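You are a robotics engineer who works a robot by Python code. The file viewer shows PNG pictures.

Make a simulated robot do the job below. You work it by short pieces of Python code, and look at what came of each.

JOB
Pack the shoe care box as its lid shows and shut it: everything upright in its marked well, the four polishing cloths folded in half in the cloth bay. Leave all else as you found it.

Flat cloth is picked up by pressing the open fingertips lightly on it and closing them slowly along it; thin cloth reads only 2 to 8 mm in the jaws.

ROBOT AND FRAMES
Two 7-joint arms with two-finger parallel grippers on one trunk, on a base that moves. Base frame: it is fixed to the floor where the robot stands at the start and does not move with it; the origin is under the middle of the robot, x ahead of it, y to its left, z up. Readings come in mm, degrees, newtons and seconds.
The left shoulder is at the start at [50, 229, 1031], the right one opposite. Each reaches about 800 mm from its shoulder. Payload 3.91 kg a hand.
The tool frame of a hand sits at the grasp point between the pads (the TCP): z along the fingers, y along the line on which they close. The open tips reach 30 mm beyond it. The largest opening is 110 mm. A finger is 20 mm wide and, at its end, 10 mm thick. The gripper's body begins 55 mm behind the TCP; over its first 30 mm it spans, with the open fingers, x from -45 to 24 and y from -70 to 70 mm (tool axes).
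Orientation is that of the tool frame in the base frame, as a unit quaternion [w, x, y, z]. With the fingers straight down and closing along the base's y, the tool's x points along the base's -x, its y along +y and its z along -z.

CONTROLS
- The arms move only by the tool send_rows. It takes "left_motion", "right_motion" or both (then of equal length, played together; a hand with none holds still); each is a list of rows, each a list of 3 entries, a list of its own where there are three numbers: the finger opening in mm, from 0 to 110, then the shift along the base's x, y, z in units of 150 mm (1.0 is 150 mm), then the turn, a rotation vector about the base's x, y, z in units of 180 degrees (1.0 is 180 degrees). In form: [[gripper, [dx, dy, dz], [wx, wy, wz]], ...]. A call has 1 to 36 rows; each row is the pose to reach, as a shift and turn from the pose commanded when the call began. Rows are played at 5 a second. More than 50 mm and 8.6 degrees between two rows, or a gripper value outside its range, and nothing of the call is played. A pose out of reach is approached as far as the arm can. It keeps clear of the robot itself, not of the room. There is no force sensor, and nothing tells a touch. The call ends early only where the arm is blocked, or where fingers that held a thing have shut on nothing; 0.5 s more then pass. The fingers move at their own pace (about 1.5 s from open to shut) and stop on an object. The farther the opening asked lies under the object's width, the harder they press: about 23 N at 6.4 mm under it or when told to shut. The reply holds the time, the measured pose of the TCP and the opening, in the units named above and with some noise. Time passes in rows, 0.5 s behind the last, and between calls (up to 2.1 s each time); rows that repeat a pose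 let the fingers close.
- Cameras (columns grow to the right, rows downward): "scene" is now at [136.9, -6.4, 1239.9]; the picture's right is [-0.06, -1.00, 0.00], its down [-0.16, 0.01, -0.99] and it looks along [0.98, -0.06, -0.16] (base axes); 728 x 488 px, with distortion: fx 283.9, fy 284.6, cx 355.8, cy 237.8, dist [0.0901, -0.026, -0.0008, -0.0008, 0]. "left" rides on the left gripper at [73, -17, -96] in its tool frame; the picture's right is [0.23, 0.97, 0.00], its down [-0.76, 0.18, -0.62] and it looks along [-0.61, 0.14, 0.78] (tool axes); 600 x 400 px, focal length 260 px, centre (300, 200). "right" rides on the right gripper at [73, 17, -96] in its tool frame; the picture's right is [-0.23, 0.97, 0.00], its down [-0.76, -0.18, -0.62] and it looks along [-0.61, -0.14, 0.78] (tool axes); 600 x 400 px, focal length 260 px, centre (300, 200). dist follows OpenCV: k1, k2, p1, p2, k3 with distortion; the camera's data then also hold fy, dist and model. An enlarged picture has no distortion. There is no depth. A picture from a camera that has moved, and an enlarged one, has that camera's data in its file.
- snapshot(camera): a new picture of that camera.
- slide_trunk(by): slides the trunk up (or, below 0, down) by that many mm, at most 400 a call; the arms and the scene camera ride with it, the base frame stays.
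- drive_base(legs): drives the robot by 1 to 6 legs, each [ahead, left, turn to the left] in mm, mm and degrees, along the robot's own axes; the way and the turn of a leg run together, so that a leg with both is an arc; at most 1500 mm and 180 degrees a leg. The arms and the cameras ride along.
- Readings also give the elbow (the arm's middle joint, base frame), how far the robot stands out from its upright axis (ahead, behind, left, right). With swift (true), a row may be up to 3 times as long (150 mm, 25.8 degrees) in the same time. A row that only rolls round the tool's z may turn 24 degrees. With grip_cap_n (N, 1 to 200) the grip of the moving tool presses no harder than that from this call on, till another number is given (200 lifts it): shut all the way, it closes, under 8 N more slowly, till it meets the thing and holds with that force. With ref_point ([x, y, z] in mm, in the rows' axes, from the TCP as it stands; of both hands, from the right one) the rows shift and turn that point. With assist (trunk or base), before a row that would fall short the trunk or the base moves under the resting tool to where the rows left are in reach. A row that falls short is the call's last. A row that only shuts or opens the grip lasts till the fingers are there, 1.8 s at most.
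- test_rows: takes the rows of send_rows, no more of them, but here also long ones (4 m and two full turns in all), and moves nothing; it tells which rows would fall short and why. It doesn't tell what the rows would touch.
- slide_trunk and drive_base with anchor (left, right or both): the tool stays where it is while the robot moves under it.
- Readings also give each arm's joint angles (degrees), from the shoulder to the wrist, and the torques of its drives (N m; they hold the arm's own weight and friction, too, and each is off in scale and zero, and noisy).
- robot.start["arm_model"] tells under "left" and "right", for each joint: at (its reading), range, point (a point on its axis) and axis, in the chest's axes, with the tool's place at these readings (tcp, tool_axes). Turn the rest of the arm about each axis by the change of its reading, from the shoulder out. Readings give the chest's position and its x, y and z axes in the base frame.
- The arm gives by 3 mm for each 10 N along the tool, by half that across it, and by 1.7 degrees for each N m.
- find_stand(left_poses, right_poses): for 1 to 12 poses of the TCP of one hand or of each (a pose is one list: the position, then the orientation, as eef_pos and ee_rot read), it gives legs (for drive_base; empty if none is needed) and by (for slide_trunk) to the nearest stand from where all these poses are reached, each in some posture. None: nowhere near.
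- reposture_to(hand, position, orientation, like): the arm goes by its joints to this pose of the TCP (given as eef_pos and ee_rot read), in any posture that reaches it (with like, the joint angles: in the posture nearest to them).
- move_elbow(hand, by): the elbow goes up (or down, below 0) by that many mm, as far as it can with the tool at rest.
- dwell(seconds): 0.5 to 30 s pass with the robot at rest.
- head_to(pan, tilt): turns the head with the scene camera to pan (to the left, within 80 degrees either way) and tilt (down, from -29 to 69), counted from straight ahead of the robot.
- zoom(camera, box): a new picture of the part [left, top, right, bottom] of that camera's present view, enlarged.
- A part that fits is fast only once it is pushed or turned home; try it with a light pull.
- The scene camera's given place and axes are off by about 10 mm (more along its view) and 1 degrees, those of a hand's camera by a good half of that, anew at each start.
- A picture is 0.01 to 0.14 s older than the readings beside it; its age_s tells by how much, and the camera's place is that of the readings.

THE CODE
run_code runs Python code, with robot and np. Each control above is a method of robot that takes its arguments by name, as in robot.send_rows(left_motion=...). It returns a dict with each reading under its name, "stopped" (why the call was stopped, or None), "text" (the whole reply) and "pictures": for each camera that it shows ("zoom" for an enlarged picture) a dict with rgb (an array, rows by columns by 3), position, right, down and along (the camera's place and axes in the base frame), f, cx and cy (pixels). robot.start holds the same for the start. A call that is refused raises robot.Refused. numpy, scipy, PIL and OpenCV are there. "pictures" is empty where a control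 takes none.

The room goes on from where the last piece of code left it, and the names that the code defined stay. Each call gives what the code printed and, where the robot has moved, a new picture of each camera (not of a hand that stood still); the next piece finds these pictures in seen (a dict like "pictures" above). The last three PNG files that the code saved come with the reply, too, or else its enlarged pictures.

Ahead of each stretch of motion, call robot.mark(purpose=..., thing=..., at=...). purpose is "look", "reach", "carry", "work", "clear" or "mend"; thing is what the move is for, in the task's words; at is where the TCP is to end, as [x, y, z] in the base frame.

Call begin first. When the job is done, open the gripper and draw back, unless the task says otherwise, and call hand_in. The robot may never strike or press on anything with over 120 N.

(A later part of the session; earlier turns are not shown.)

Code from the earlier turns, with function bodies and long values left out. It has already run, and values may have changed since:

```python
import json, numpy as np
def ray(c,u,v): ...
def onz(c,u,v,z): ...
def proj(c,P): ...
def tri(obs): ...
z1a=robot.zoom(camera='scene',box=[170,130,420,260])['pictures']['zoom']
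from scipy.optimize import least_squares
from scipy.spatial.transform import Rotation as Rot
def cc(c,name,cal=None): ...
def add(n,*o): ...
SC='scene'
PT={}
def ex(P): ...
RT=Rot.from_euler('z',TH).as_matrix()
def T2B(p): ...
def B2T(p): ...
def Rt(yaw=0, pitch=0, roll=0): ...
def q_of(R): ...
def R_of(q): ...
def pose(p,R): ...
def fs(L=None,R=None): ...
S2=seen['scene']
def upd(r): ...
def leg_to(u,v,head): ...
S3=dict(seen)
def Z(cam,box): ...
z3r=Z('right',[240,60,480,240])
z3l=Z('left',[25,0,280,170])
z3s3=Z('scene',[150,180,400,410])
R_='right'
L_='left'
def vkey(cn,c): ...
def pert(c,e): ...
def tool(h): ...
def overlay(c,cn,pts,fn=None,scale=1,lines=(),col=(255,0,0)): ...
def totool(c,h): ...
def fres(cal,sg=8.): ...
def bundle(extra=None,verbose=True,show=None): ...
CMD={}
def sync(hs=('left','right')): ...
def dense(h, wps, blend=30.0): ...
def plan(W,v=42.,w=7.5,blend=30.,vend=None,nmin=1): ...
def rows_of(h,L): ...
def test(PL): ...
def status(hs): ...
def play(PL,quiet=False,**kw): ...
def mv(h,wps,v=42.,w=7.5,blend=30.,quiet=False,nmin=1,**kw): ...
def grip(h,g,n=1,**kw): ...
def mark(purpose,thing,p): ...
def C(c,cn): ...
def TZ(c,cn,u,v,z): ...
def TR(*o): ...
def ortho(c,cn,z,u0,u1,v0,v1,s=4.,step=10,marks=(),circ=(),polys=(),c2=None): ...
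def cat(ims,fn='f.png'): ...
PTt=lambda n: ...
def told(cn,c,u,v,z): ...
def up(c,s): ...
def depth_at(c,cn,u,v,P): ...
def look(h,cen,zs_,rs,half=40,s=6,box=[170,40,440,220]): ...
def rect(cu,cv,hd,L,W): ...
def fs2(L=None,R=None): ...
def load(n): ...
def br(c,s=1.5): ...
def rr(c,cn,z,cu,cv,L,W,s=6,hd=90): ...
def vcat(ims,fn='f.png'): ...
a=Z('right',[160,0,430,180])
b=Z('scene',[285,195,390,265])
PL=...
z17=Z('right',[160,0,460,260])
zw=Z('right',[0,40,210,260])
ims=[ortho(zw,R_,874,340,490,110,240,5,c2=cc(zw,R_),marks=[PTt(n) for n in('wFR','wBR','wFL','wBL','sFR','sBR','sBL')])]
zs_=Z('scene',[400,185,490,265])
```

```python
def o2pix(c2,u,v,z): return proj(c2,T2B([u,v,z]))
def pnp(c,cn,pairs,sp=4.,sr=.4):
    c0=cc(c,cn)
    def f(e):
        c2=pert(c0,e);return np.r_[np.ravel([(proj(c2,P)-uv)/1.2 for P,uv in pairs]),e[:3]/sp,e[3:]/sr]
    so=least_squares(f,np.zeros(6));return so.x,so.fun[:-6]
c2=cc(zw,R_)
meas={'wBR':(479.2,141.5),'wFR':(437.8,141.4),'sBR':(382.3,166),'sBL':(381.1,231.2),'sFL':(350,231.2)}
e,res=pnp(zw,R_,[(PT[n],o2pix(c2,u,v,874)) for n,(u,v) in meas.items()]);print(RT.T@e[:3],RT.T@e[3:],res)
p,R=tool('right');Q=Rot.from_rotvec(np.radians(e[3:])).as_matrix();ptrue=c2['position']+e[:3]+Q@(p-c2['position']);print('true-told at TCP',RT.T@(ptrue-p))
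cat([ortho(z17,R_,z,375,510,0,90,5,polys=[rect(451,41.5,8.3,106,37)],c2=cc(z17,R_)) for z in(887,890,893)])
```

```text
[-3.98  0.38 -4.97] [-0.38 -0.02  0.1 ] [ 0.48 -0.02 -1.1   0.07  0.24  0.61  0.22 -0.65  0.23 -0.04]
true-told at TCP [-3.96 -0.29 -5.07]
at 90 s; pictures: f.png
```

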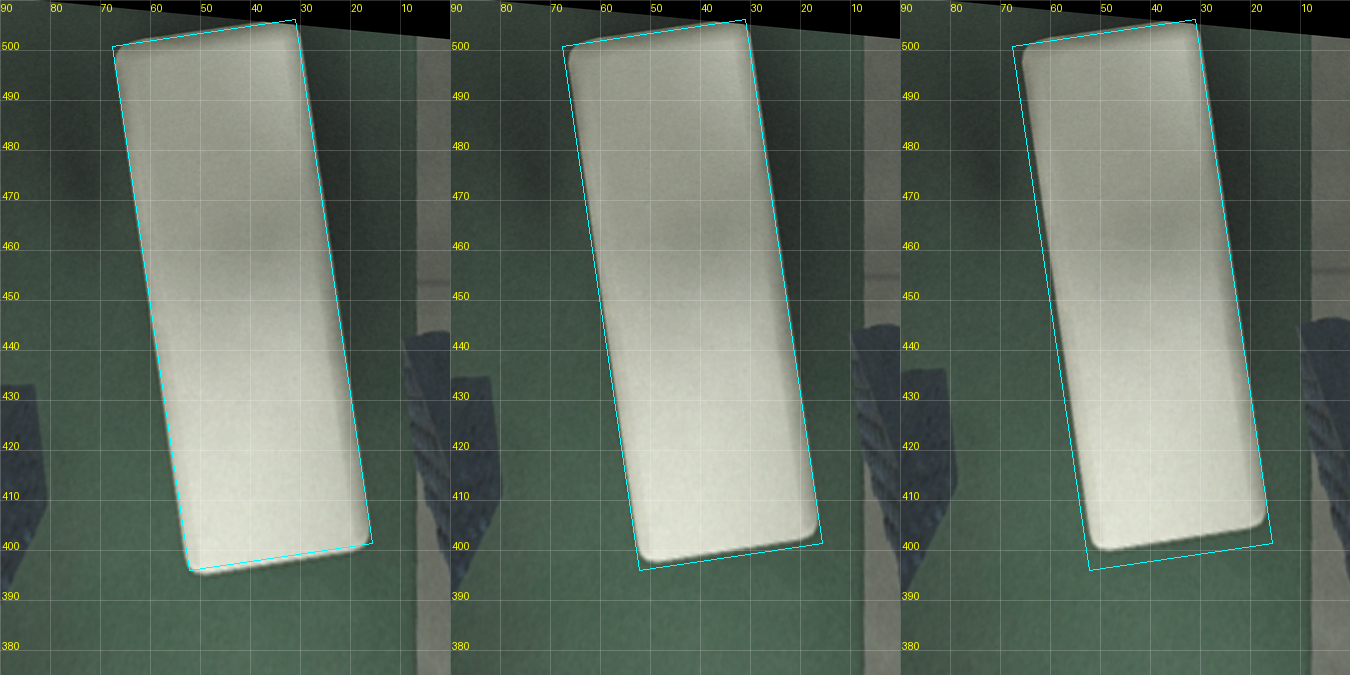

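```python
mv('right',[([451,41.6,930],Rt(-171.7),None),([451,41.6,905],None,None)],v=25,quiet=True)
grip('right',0)
mark('carry','white brush',[458,194,912])
PL=plan({'right':[([451,41.6,975],None,None),([435,90,990],Rt(-240),None),([458,194,985],Rt(-270),None),([458,194,945],None,None)]});print(test(PL))
r=play(PL)
z18=Z('right',[120,0,480,270]);z18s=Z('scene',[340,195,445,265])
vcat([rr(z18,R_,877,458,194,110.5,41),rr(z18,R_,928.5,458,194,106,37)],'a.png')
vcat([rr(z18s,SC,872.5,455.5,193,110.5,41),rr(z18s,SC,924,455.5,193,106,37)],'b.png')
```

```text
right at [450.55  41.04 905.6 ] err [-0.45 -0.56  0.6 ] ang 0.3 open 37.2 elbow [ 184.  -99. 1096.] J [112.7, 107.0, -111.2, 87.0, -96.4, 90.0, 23.2]
every row is in reach
right at [457.97 193.88 945.1 ] err [-0.03 -0.12  0.1 ] ang 0.4 open 37.2 elbow [ 253.  -27. 1135.] J [105.7, 87.0, -105.8, 87.9, -89.2, 89.8, 140.6]
at 96 s; pictures: scene, right, a.png, b.png
```

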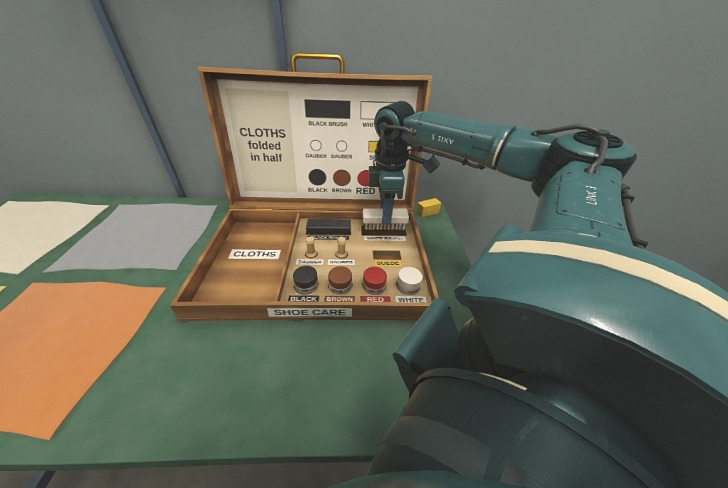

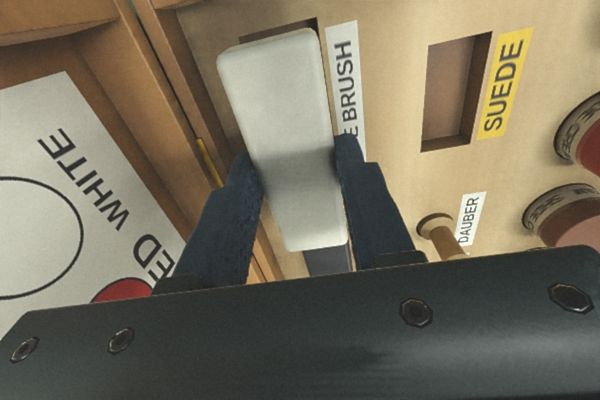

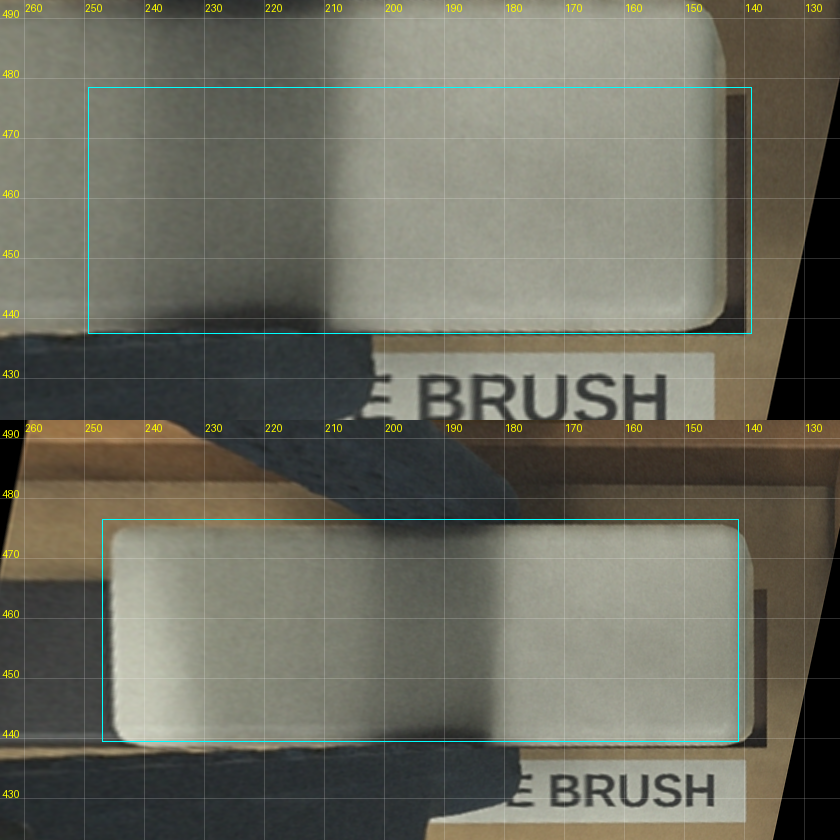

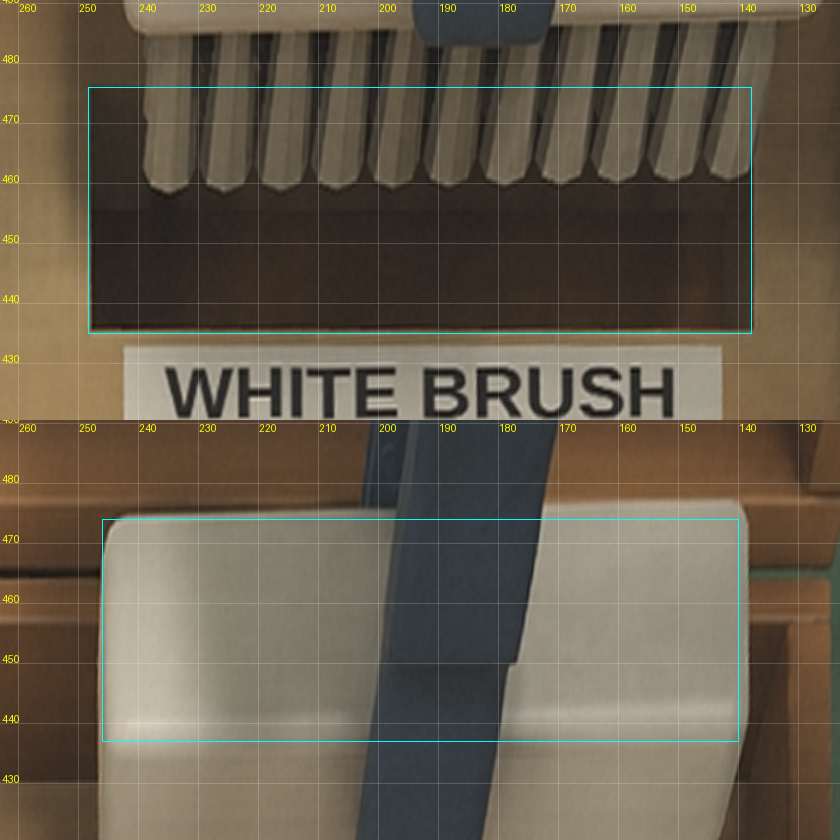

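```python
r=mv('right',[([458,196.1,936],None,None),([458,196.1,911.5],None,None)],v=10,blend=3)
a=Z('right',[160,0,430,180]);b=Z('scene',[340,195,445,265]);cat([up(a,1),up(b,1)])
```

```text
right at [458.3  195.83 913.8 ] err [ 0.3  -0.27  2.3 ] ang 0.3 open 37.2 elbow [ 254.  -24. 1133.] J [101.8, 86.5, -107.5, 87.4, -88.9, 84.1, 141.2]
at 98 s; pictures: scene, right, f.png
```

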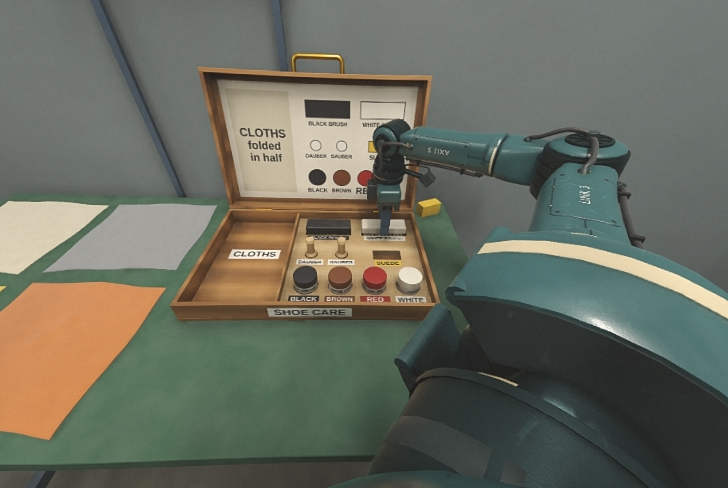

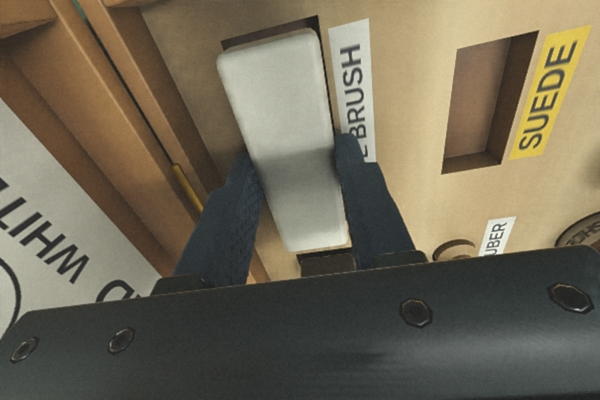

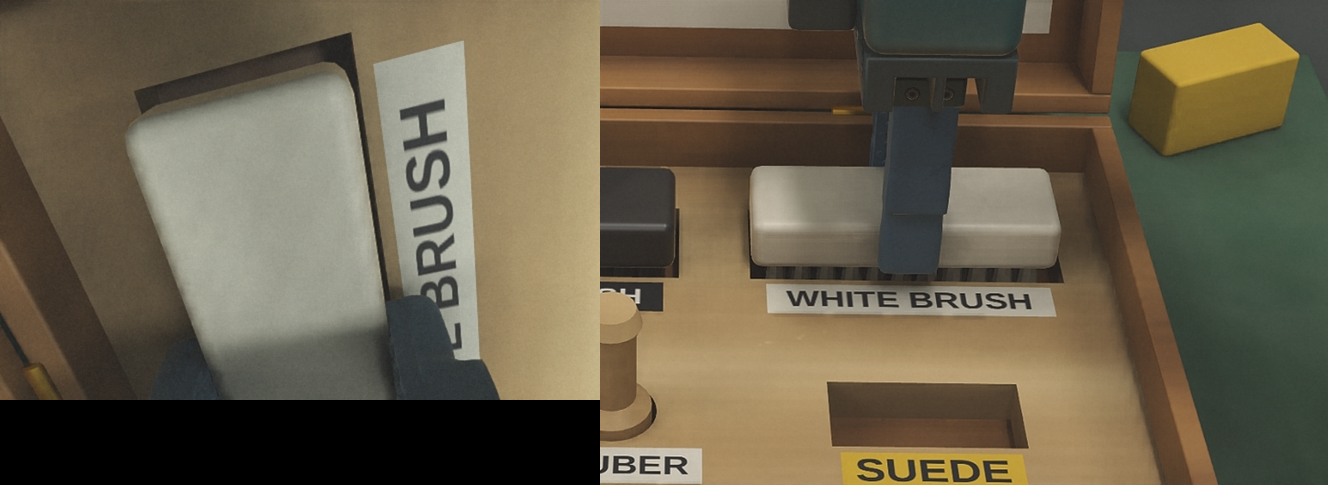

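```python
mark('clear','white brush',[458,196,975])
grip('right',48,quiet=True)
mark('reach','suede block',[578,55,903])
RS=Rt(-246.5,6,-4)
PL=plan({'right':[([458,196,975],None,None),([455,45,975],Rt(-260,5,-2),50),([577,47,945],RS,None)]});print(test(PL))
r=play(PL)
z19=Z('right',[180,30,420,220]);z19s=Z('scene',[400,110,500,230])
cat([ortho(z19,R_,z,535,620,10,100,6,polys=[rect(578,55,113.5,59,27)],c2=cc(z19,R_)) for z in(884,888)],'a.png');up(z19s,1.3).save('b.png')
```

```text
every row is in reach
right at [576.81  46.3  945.3 ] err [-0.19 -0.7   0.3 ] ang 0.3 open 51.3 elbow [ 271.    6. 1140.] J [102.1, 80.0, -107.5, 37.1, -77.2, 85.9, 73.3]
at 101 s; pictures: scene, right, a.png, b.png
```

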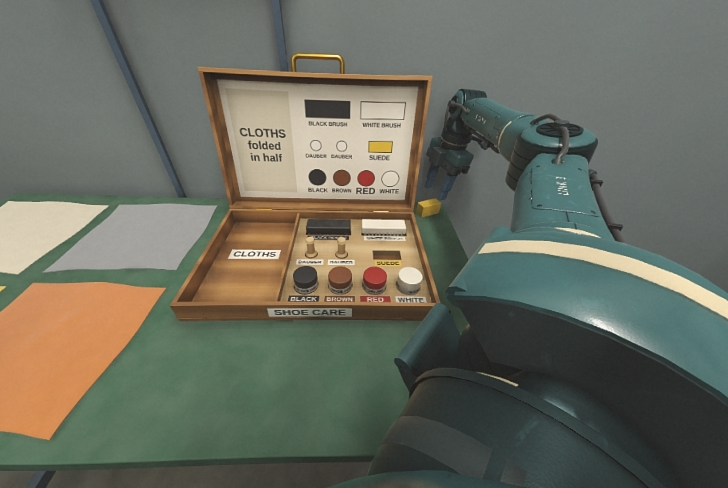

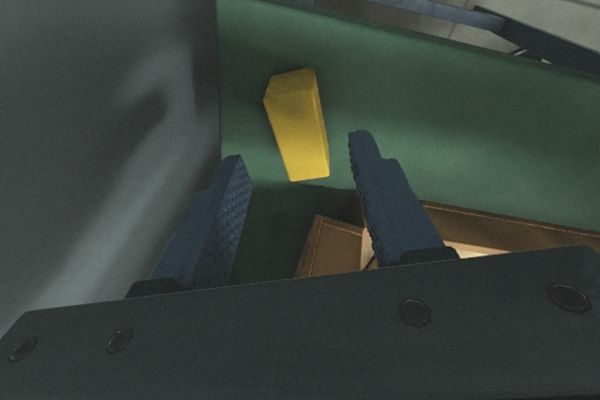

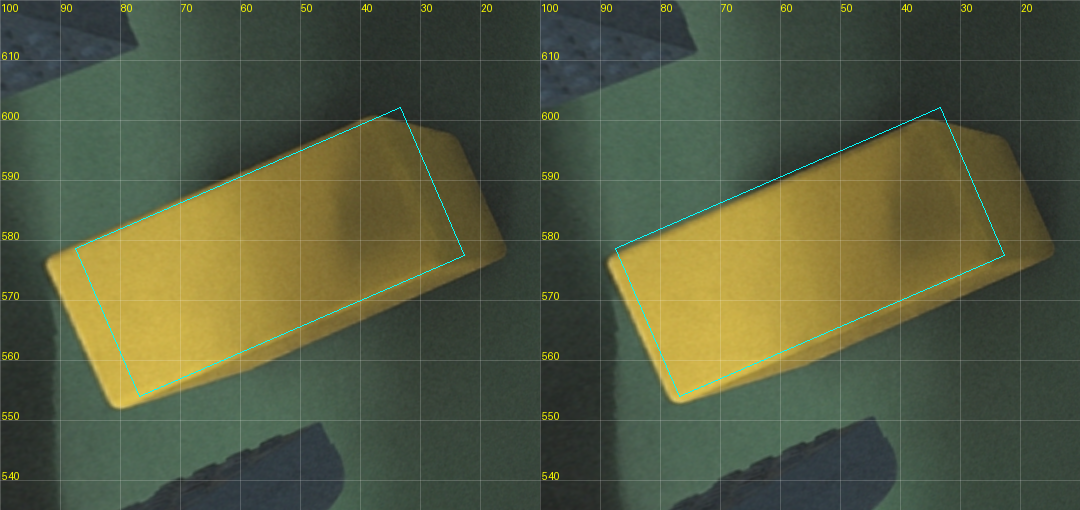

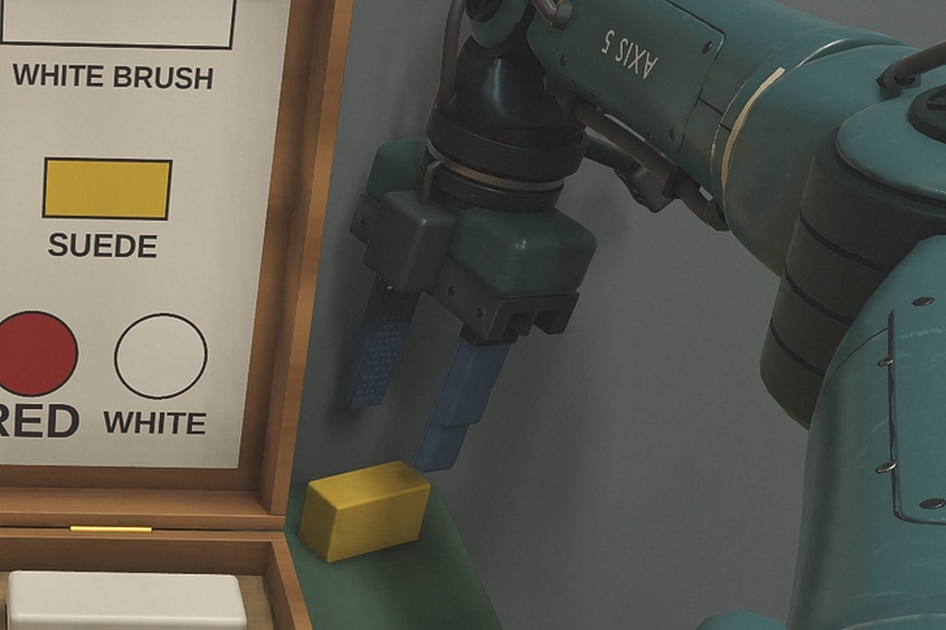

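```python
c=S2
print('wall base',TZ(S2,SC,600,178,0),TZ(S2,SC,300,127,0),'table back',TZ(seen['right'],R_,219,100,855))
mv('right',[([576.4,53.5,925],None,None),([576.4,53.5,906.3],None,None)],v=20)
grip('right',0)
mark('carry','suede block',[368,194,913])
RS2=Rt(-270,6,0)
PL=plan({'right':[([574,47,955],None,None),([450,45,975],Rt(-262,6,-2),None),([368,194,985],RS2,None),([368,192,945],None,None)]});print(test(PL))
r=play(PL)
z20=Z('right',[150,30,450,250]);z20s=Z('scene',[345,215,435,275])
def rr(c,cn,z,cu,cv,L,W,s=8,hd=90): return ortho(c,cn,z,cu-25,cu+25,cv-50,cv+50,s,polys=[rect(cu,cv,hd,L,W)],c2=cc(c,cn))
vcat([rr(z20,R_,877,368,194,62.4,30.5),rr(z20,R_,926,368,194,59,27)],'a.png')
up(z20s,1.3).save('b.png')
```

```text
wall base [ 658.37 -775.49    0.  ] [581.12 687.     0.  ] table back [633.36  58.27 855.  ]
right at [575.87  53.18 906.5 ] err [-0.53 -0.32  0.2 ] ang 0.4 open 51.3 elbow [ 272.    9. 1131.] J [94.7, 79.5, -108.3, 37.9, -71.5, 79.9, 73.4]
right at [575.99  53.11 906.4 ] err [-0.41 -0.39  0.1 ] ang 0.4 open 26.7 elbow [ 272.    9. 1131.] J [94.7, 79.5, -108.2, 37.9, -71.5, 79.9, 73.4]
every row is in reach
right at [367.86 191.4  945.4 ] err [-0.14 -0.6   0.4 ] ang 0.2 open 26.7 elbow [ 207.  -82. 1113.] J [108.8, 101.0, -105.2, 111.7, -89.1, 88.9, 151.2]
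at 105 s; pictures: scene, right, a.png, b.png
```

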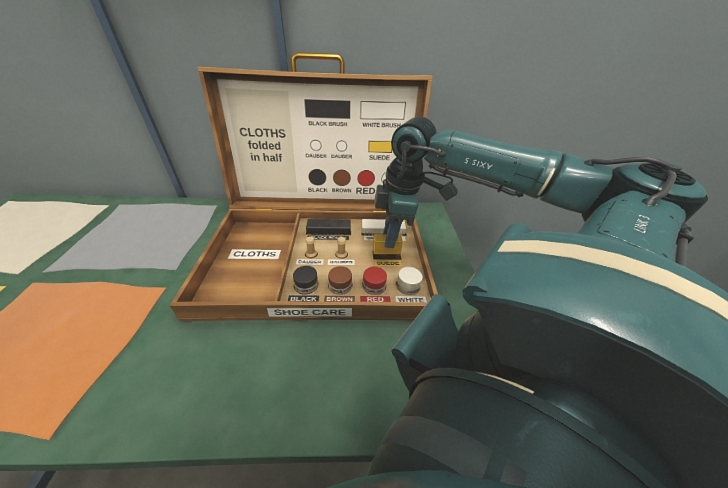

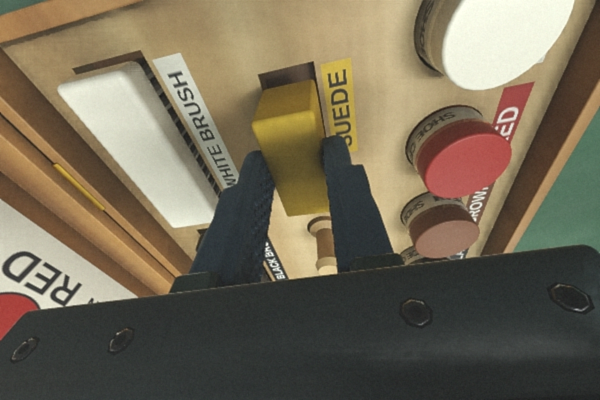

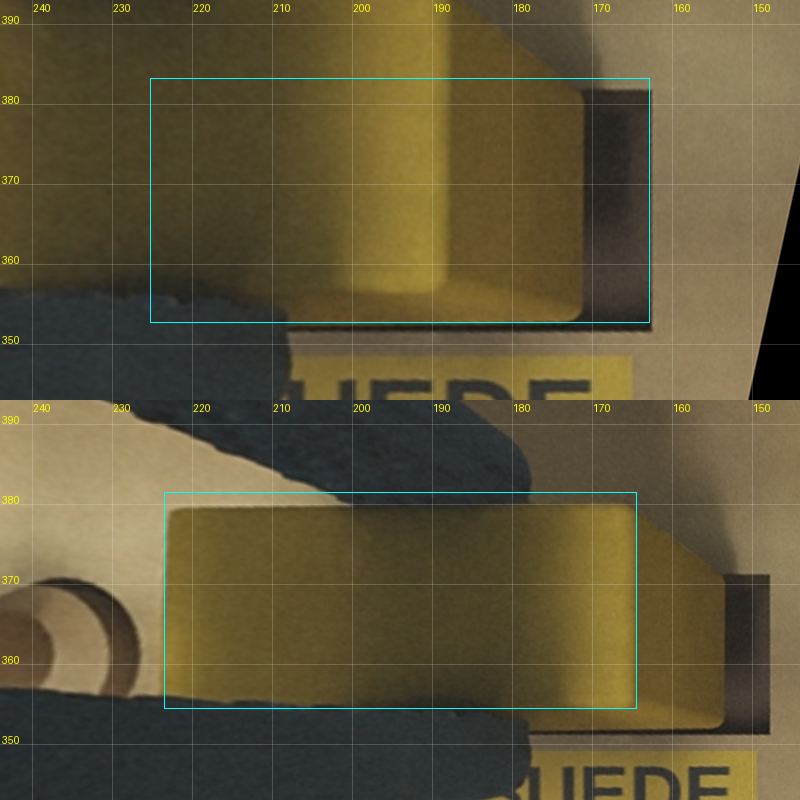

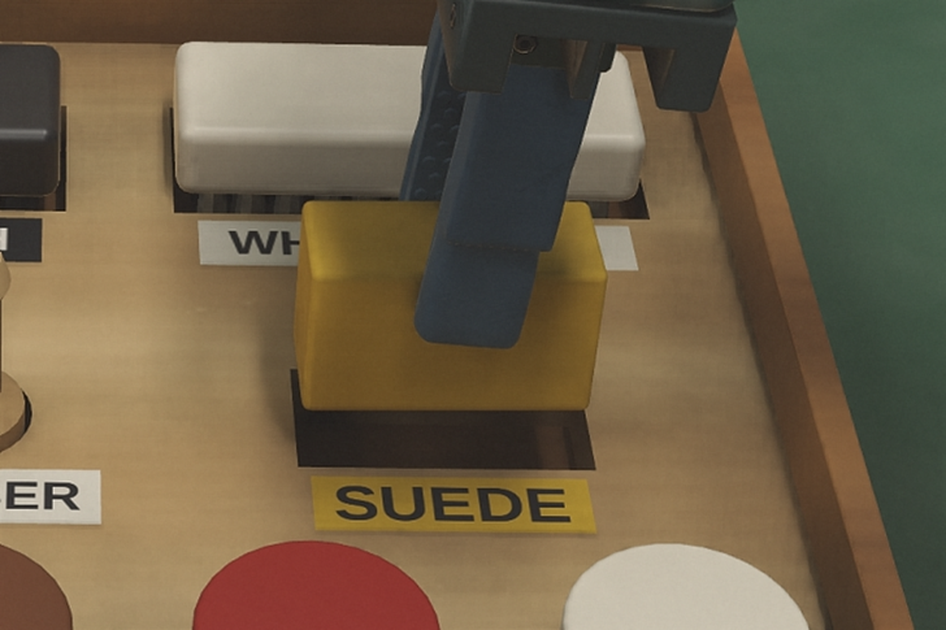

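```python
r=mv('right',[([368.5,191.6,936],None,None),([368.5,191.6,912.5],None,None)],v=10,blend=3)
a=Z('right',[180,40,420,200]);b=Z('scene',[345,215,435,275]);cat([up(a,1),up(b,1)])
```

```text
right at [367.02 186.22 920.5 ] err [-1.48 -5.38  8.  ] ang 0.3 open 26.4 elbow [ 205.  -84. 1113.] J [105.8, 101.4, -107.5, 111.2, -90.3, 84.2, 150.1]
at 107 s; pictures: scene, right, f.png
```

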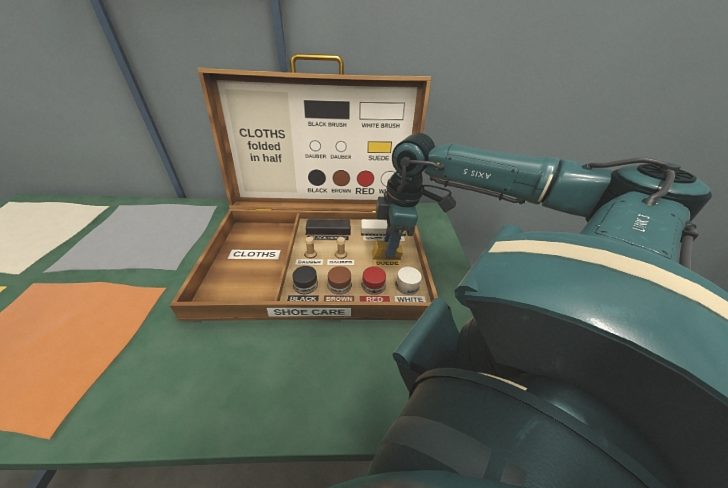

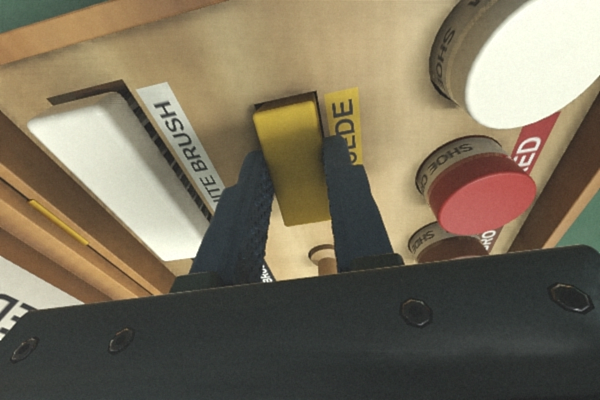

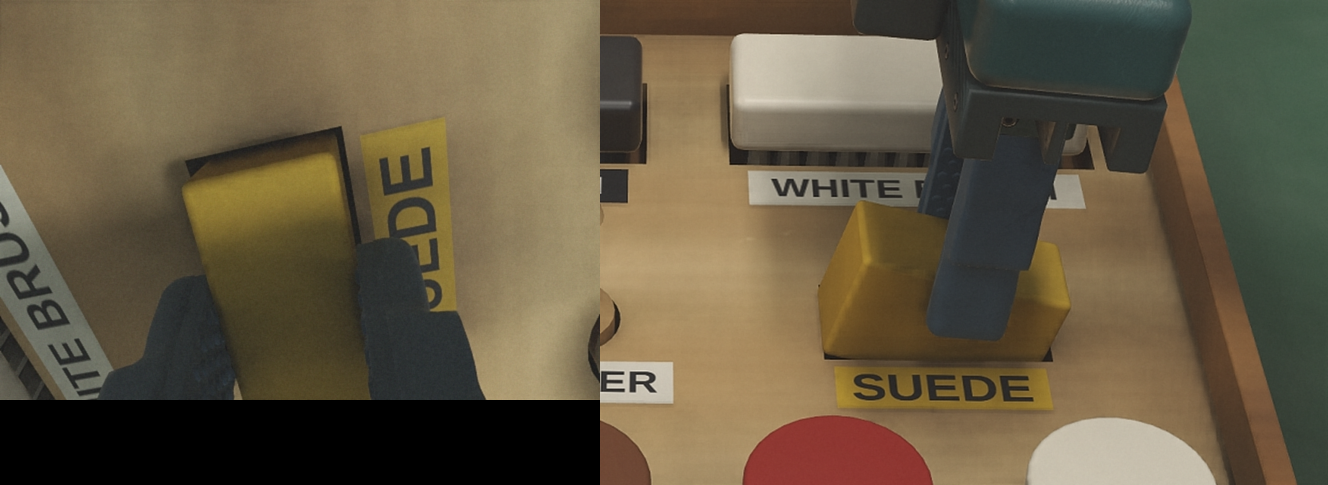

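```python
mark('mend','suede block',[367.5,187,946])
r=mv('right',[([367.5,187,925],None,None),([368,187,946],None,None)],v=12,blend=3)
z21=Z('right',[180,40,420,260]);z21s=Z('scene',[360,225,420,272]);up(z21,1.6).save('a.png');up(z21s,1.4).save('b.png')
```

```text
right at [367.65 186.59 945.7 ] err [-0.35 -0.41 -0.3 ] ang 0.3 open 26.1 elbow [ 204.  -85. 1114.] J [106.7, 101.7, -103.2, 111.7, -88.9, 88.9, 150.5]
at 108 s; pictures: scene, right, a.png, b.png
```

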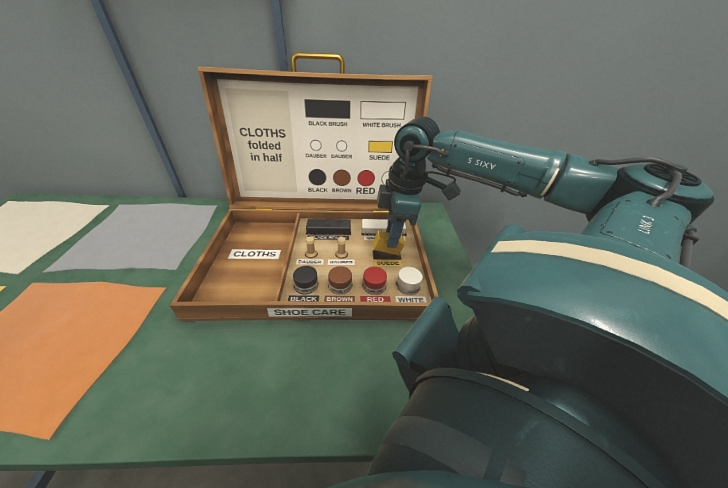

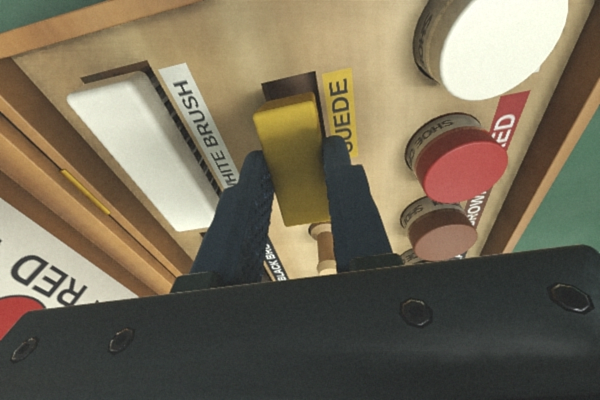

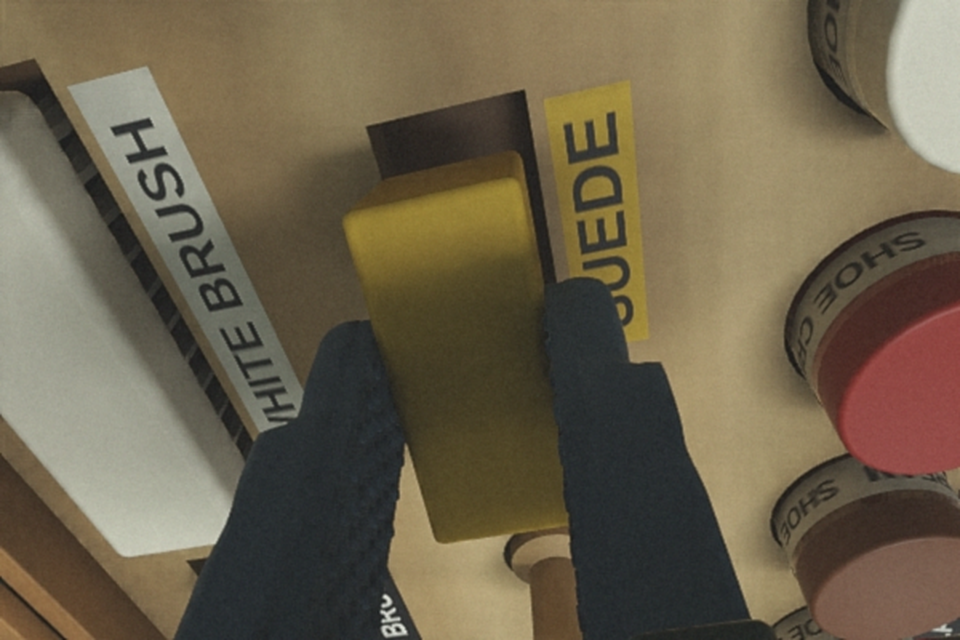

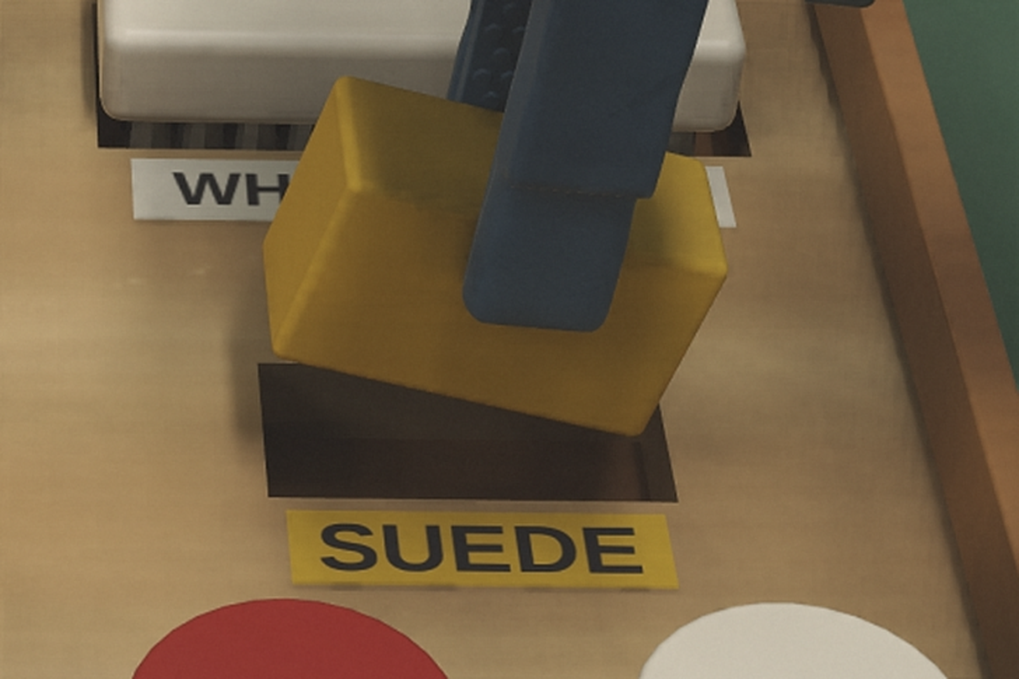

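```python
def onu(c2,px,py,u):
    o,d=ray(c2,px,py);o=B2T(o);d=RT.T@d;return o+d*(u-o[0])/d[0]
for nm,c,k,pts in(('now',z21s,1.4,[(350,189),(729,272),(639,438),(272,357)]),('before',z20s,1.3,[(310,280),(609,280),(589,411),(299,409)])):
    c2=cc(c,SC);Q=np.array([onu(c2,x/k,y/k,352.3) for x,y in pts]);print(nm,Q,'centre',Q.mean(0))
    print('tilt',np.degrees(np.arctan2(*(Q[0]-Q[1])[[2,1]])),np.degrees(np.arctan2(*(Q[3]-Q[2])[[2,1]])),'len',np.linalg.norm(Q[0]-Q[1]),np.linalg.norm(Q[3]-Q[2]),'h',np.linalg.norm(Q[0]-Q[3]))
c2=cc(z21s,SC);print('well',[B2T(onz(c2,x/1.4,y/1.4,872.5)) for x,y in((268,497),(678,502),(258,363))])
```

```text
now [[352.3  215.41 931.84]
 [352.3  158.83 917.2 ]
 [352.3  168.06 884.07]
 [352.3  224.59 899.43]] centre [352.3  191.72 908.14]
tilt 14.50293184385024 15.199469395445112 len 58.44332313169921 58.57563491681898 h 33.68370807069065
before [[352.3  224.2  922.16]
 [352.3  164.55 923.24]
 [352.3  164.17 887.88]
 [352.3  224.22 887.38]] centre [352.3  194.28 905.17]
tilt -1.0364598737465087 -0.4748467579928336 len 59.65997772018248 60.05535985681747 h 34.78401128301607
well [array([350.55, 223.6 , 872.5 ]), array([350.59, 160.92, 872.5 ]), array([381.21, 223.53, 872.5 ])]
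at 108 s; pictures: none, as the robot has not moved
```

```python
cen=np.array([367.7,191.7,913.]);Ru=Rot.from_euler('x',-14.6,degrees=True).as_matrix()
p=cen+Ru@(CMD['right'][0]-cen)+[0,0.3,-6];RS3=RT@Ru@RT.T@CMD['right'][1];print(p)
r=mv('right',[(p,RS3,None)],w=5)
z22s=Z('scene',[360,225,420,272]);up(z22s,1.4).save('b.png')
```

```text
[368.   195.77 940.12]
right at [368.15 195.08 940.4 ] err [ 0.15 -0.69  0.28] ang 0.1 open 26.1 elbow [ 238.  -48. 1128.] J [103.5, 91.9, -103.6, 109.9, -93.6, 98.0, 158.0]
at 109 s; pictures: scene, right, b.png
```

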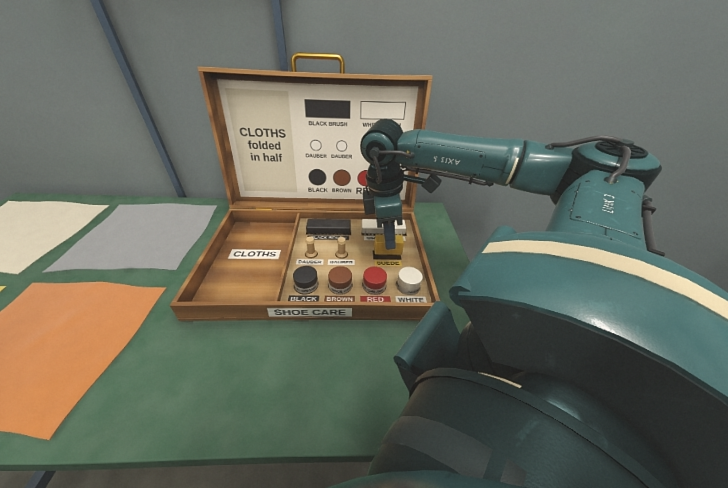

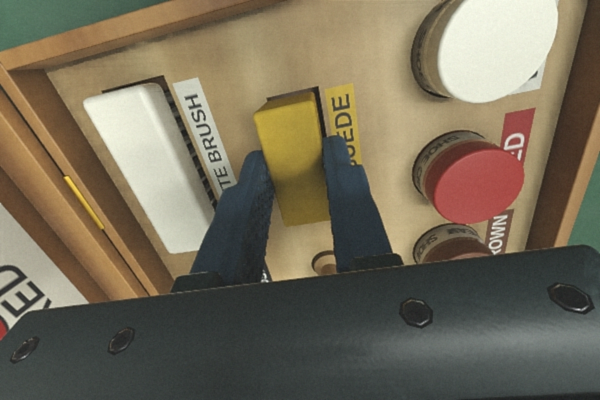

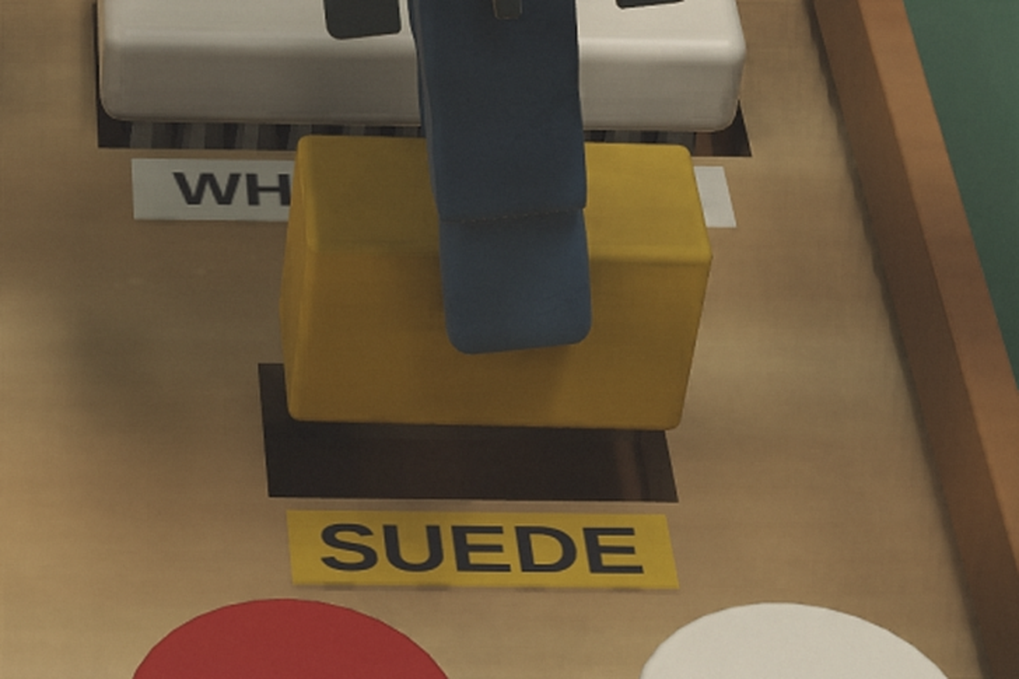

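```python
c2=cc(z22s,SC);Q=np.array([onu(c2,x/1.4,y/1.4,352.3) for x,y in [(306,254),(713,264),(681,431),(289,421)]]);print(Q,Q.mean(0))
z22=Z('right',[180,40,420,260])
zb=Q[2:,2].mean()+4.5
vcat([rr(z22,R_,877,367,194,62.4,30.5),rr(z22,R_,zb,367,194,59,27)],'a.png')
```

```text
[[352.3  220.85 919.53]
 [352.3  161.32 918.69]
 [352.3  161.83 885.62]
 [352.3  221.17 886.62]] [352.3  191.29 902.61]
at 109 s; pictures: a.png
```

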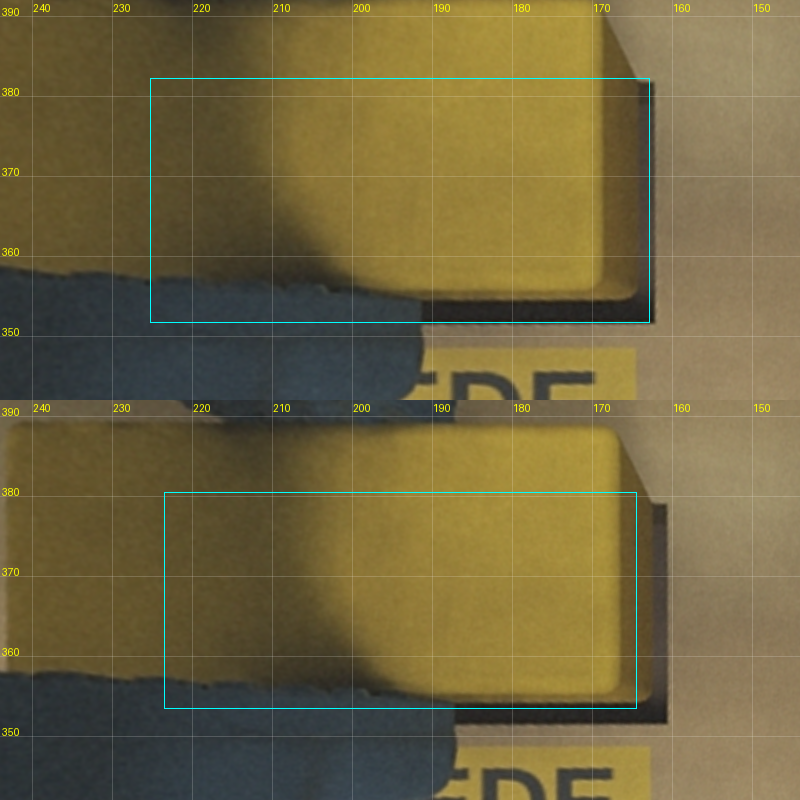

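```python
r=mv('right',[([367.1,196.4,933],None,None),([367.1,196.4,912],None,None)],v=8,blend=3)
a=Z('right',[180,40,420,200]);b=Z('scene',[345,215,435,275]);cat([up(a,1),up(b,1)])
```

```text
right at [367.27 196.1  913.2 ] err [ 0.17 -0.3   1.2 ] ang 0.1 open 26.1 elbow [ 239.  -47. 1127.] J [100.2, 91.6, -105.5, 109.7, -95.1, 93.0, 158.5]
at 111 s; pictures: scene, right, f.png
```

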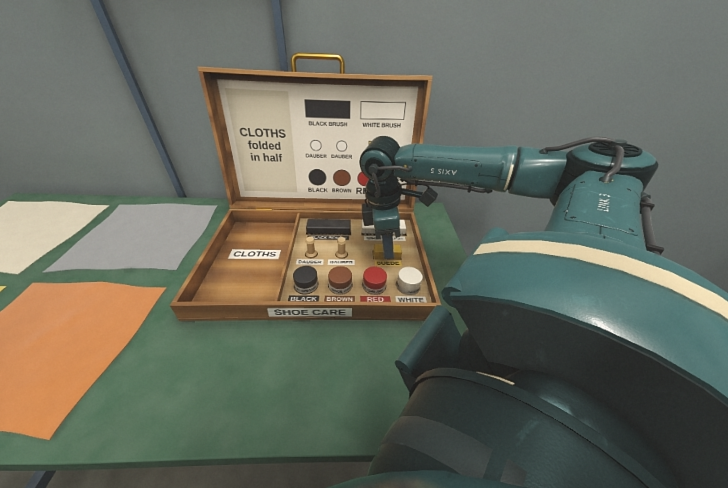

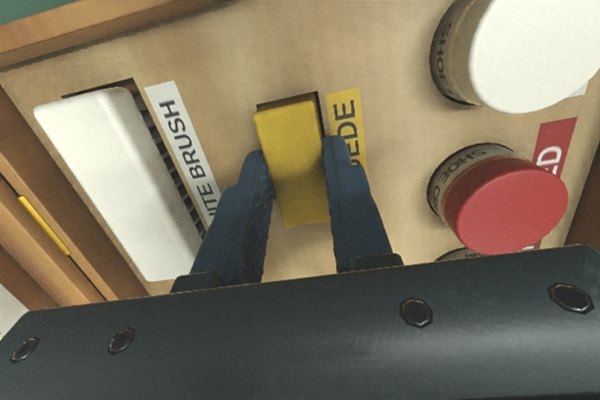

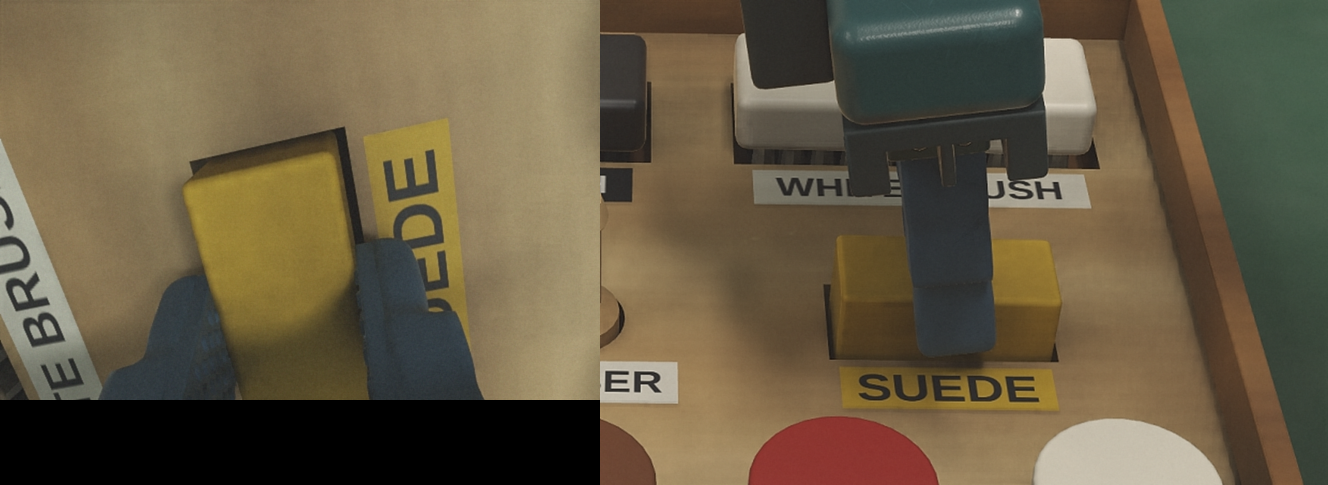

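```python
cl=load('210_left');print(B2T(cl['position']))
zc=Z('scene',[0,180,300,460])
cat([ortho(zc,SC,852,0,640,380,1200,1.1,step=50),ortho(cl,L_,852,0,640,380,1200,1.1,step=50)],'a.png')
cat([ortho(S3['left'],L_,852,0,640,380,1200,1.1,step=50),ortho(z1a,SC,852,0,640,380,1200,1.1,step=50)],'b.png')
cat([ortho(z3s3,SC,893,200,520,390,590,2.5,step=20),ortho(z3s3,SC,856,200,520,390,590,2.5,step=20),ortho(S3['left'],L_,893,200,520,390,590,2.5,step=20)],'c.png')
```

```text
[ 156.8   702.98 1226.6 ]
at 111 s; pictures: a.png, b.png, c.png
```

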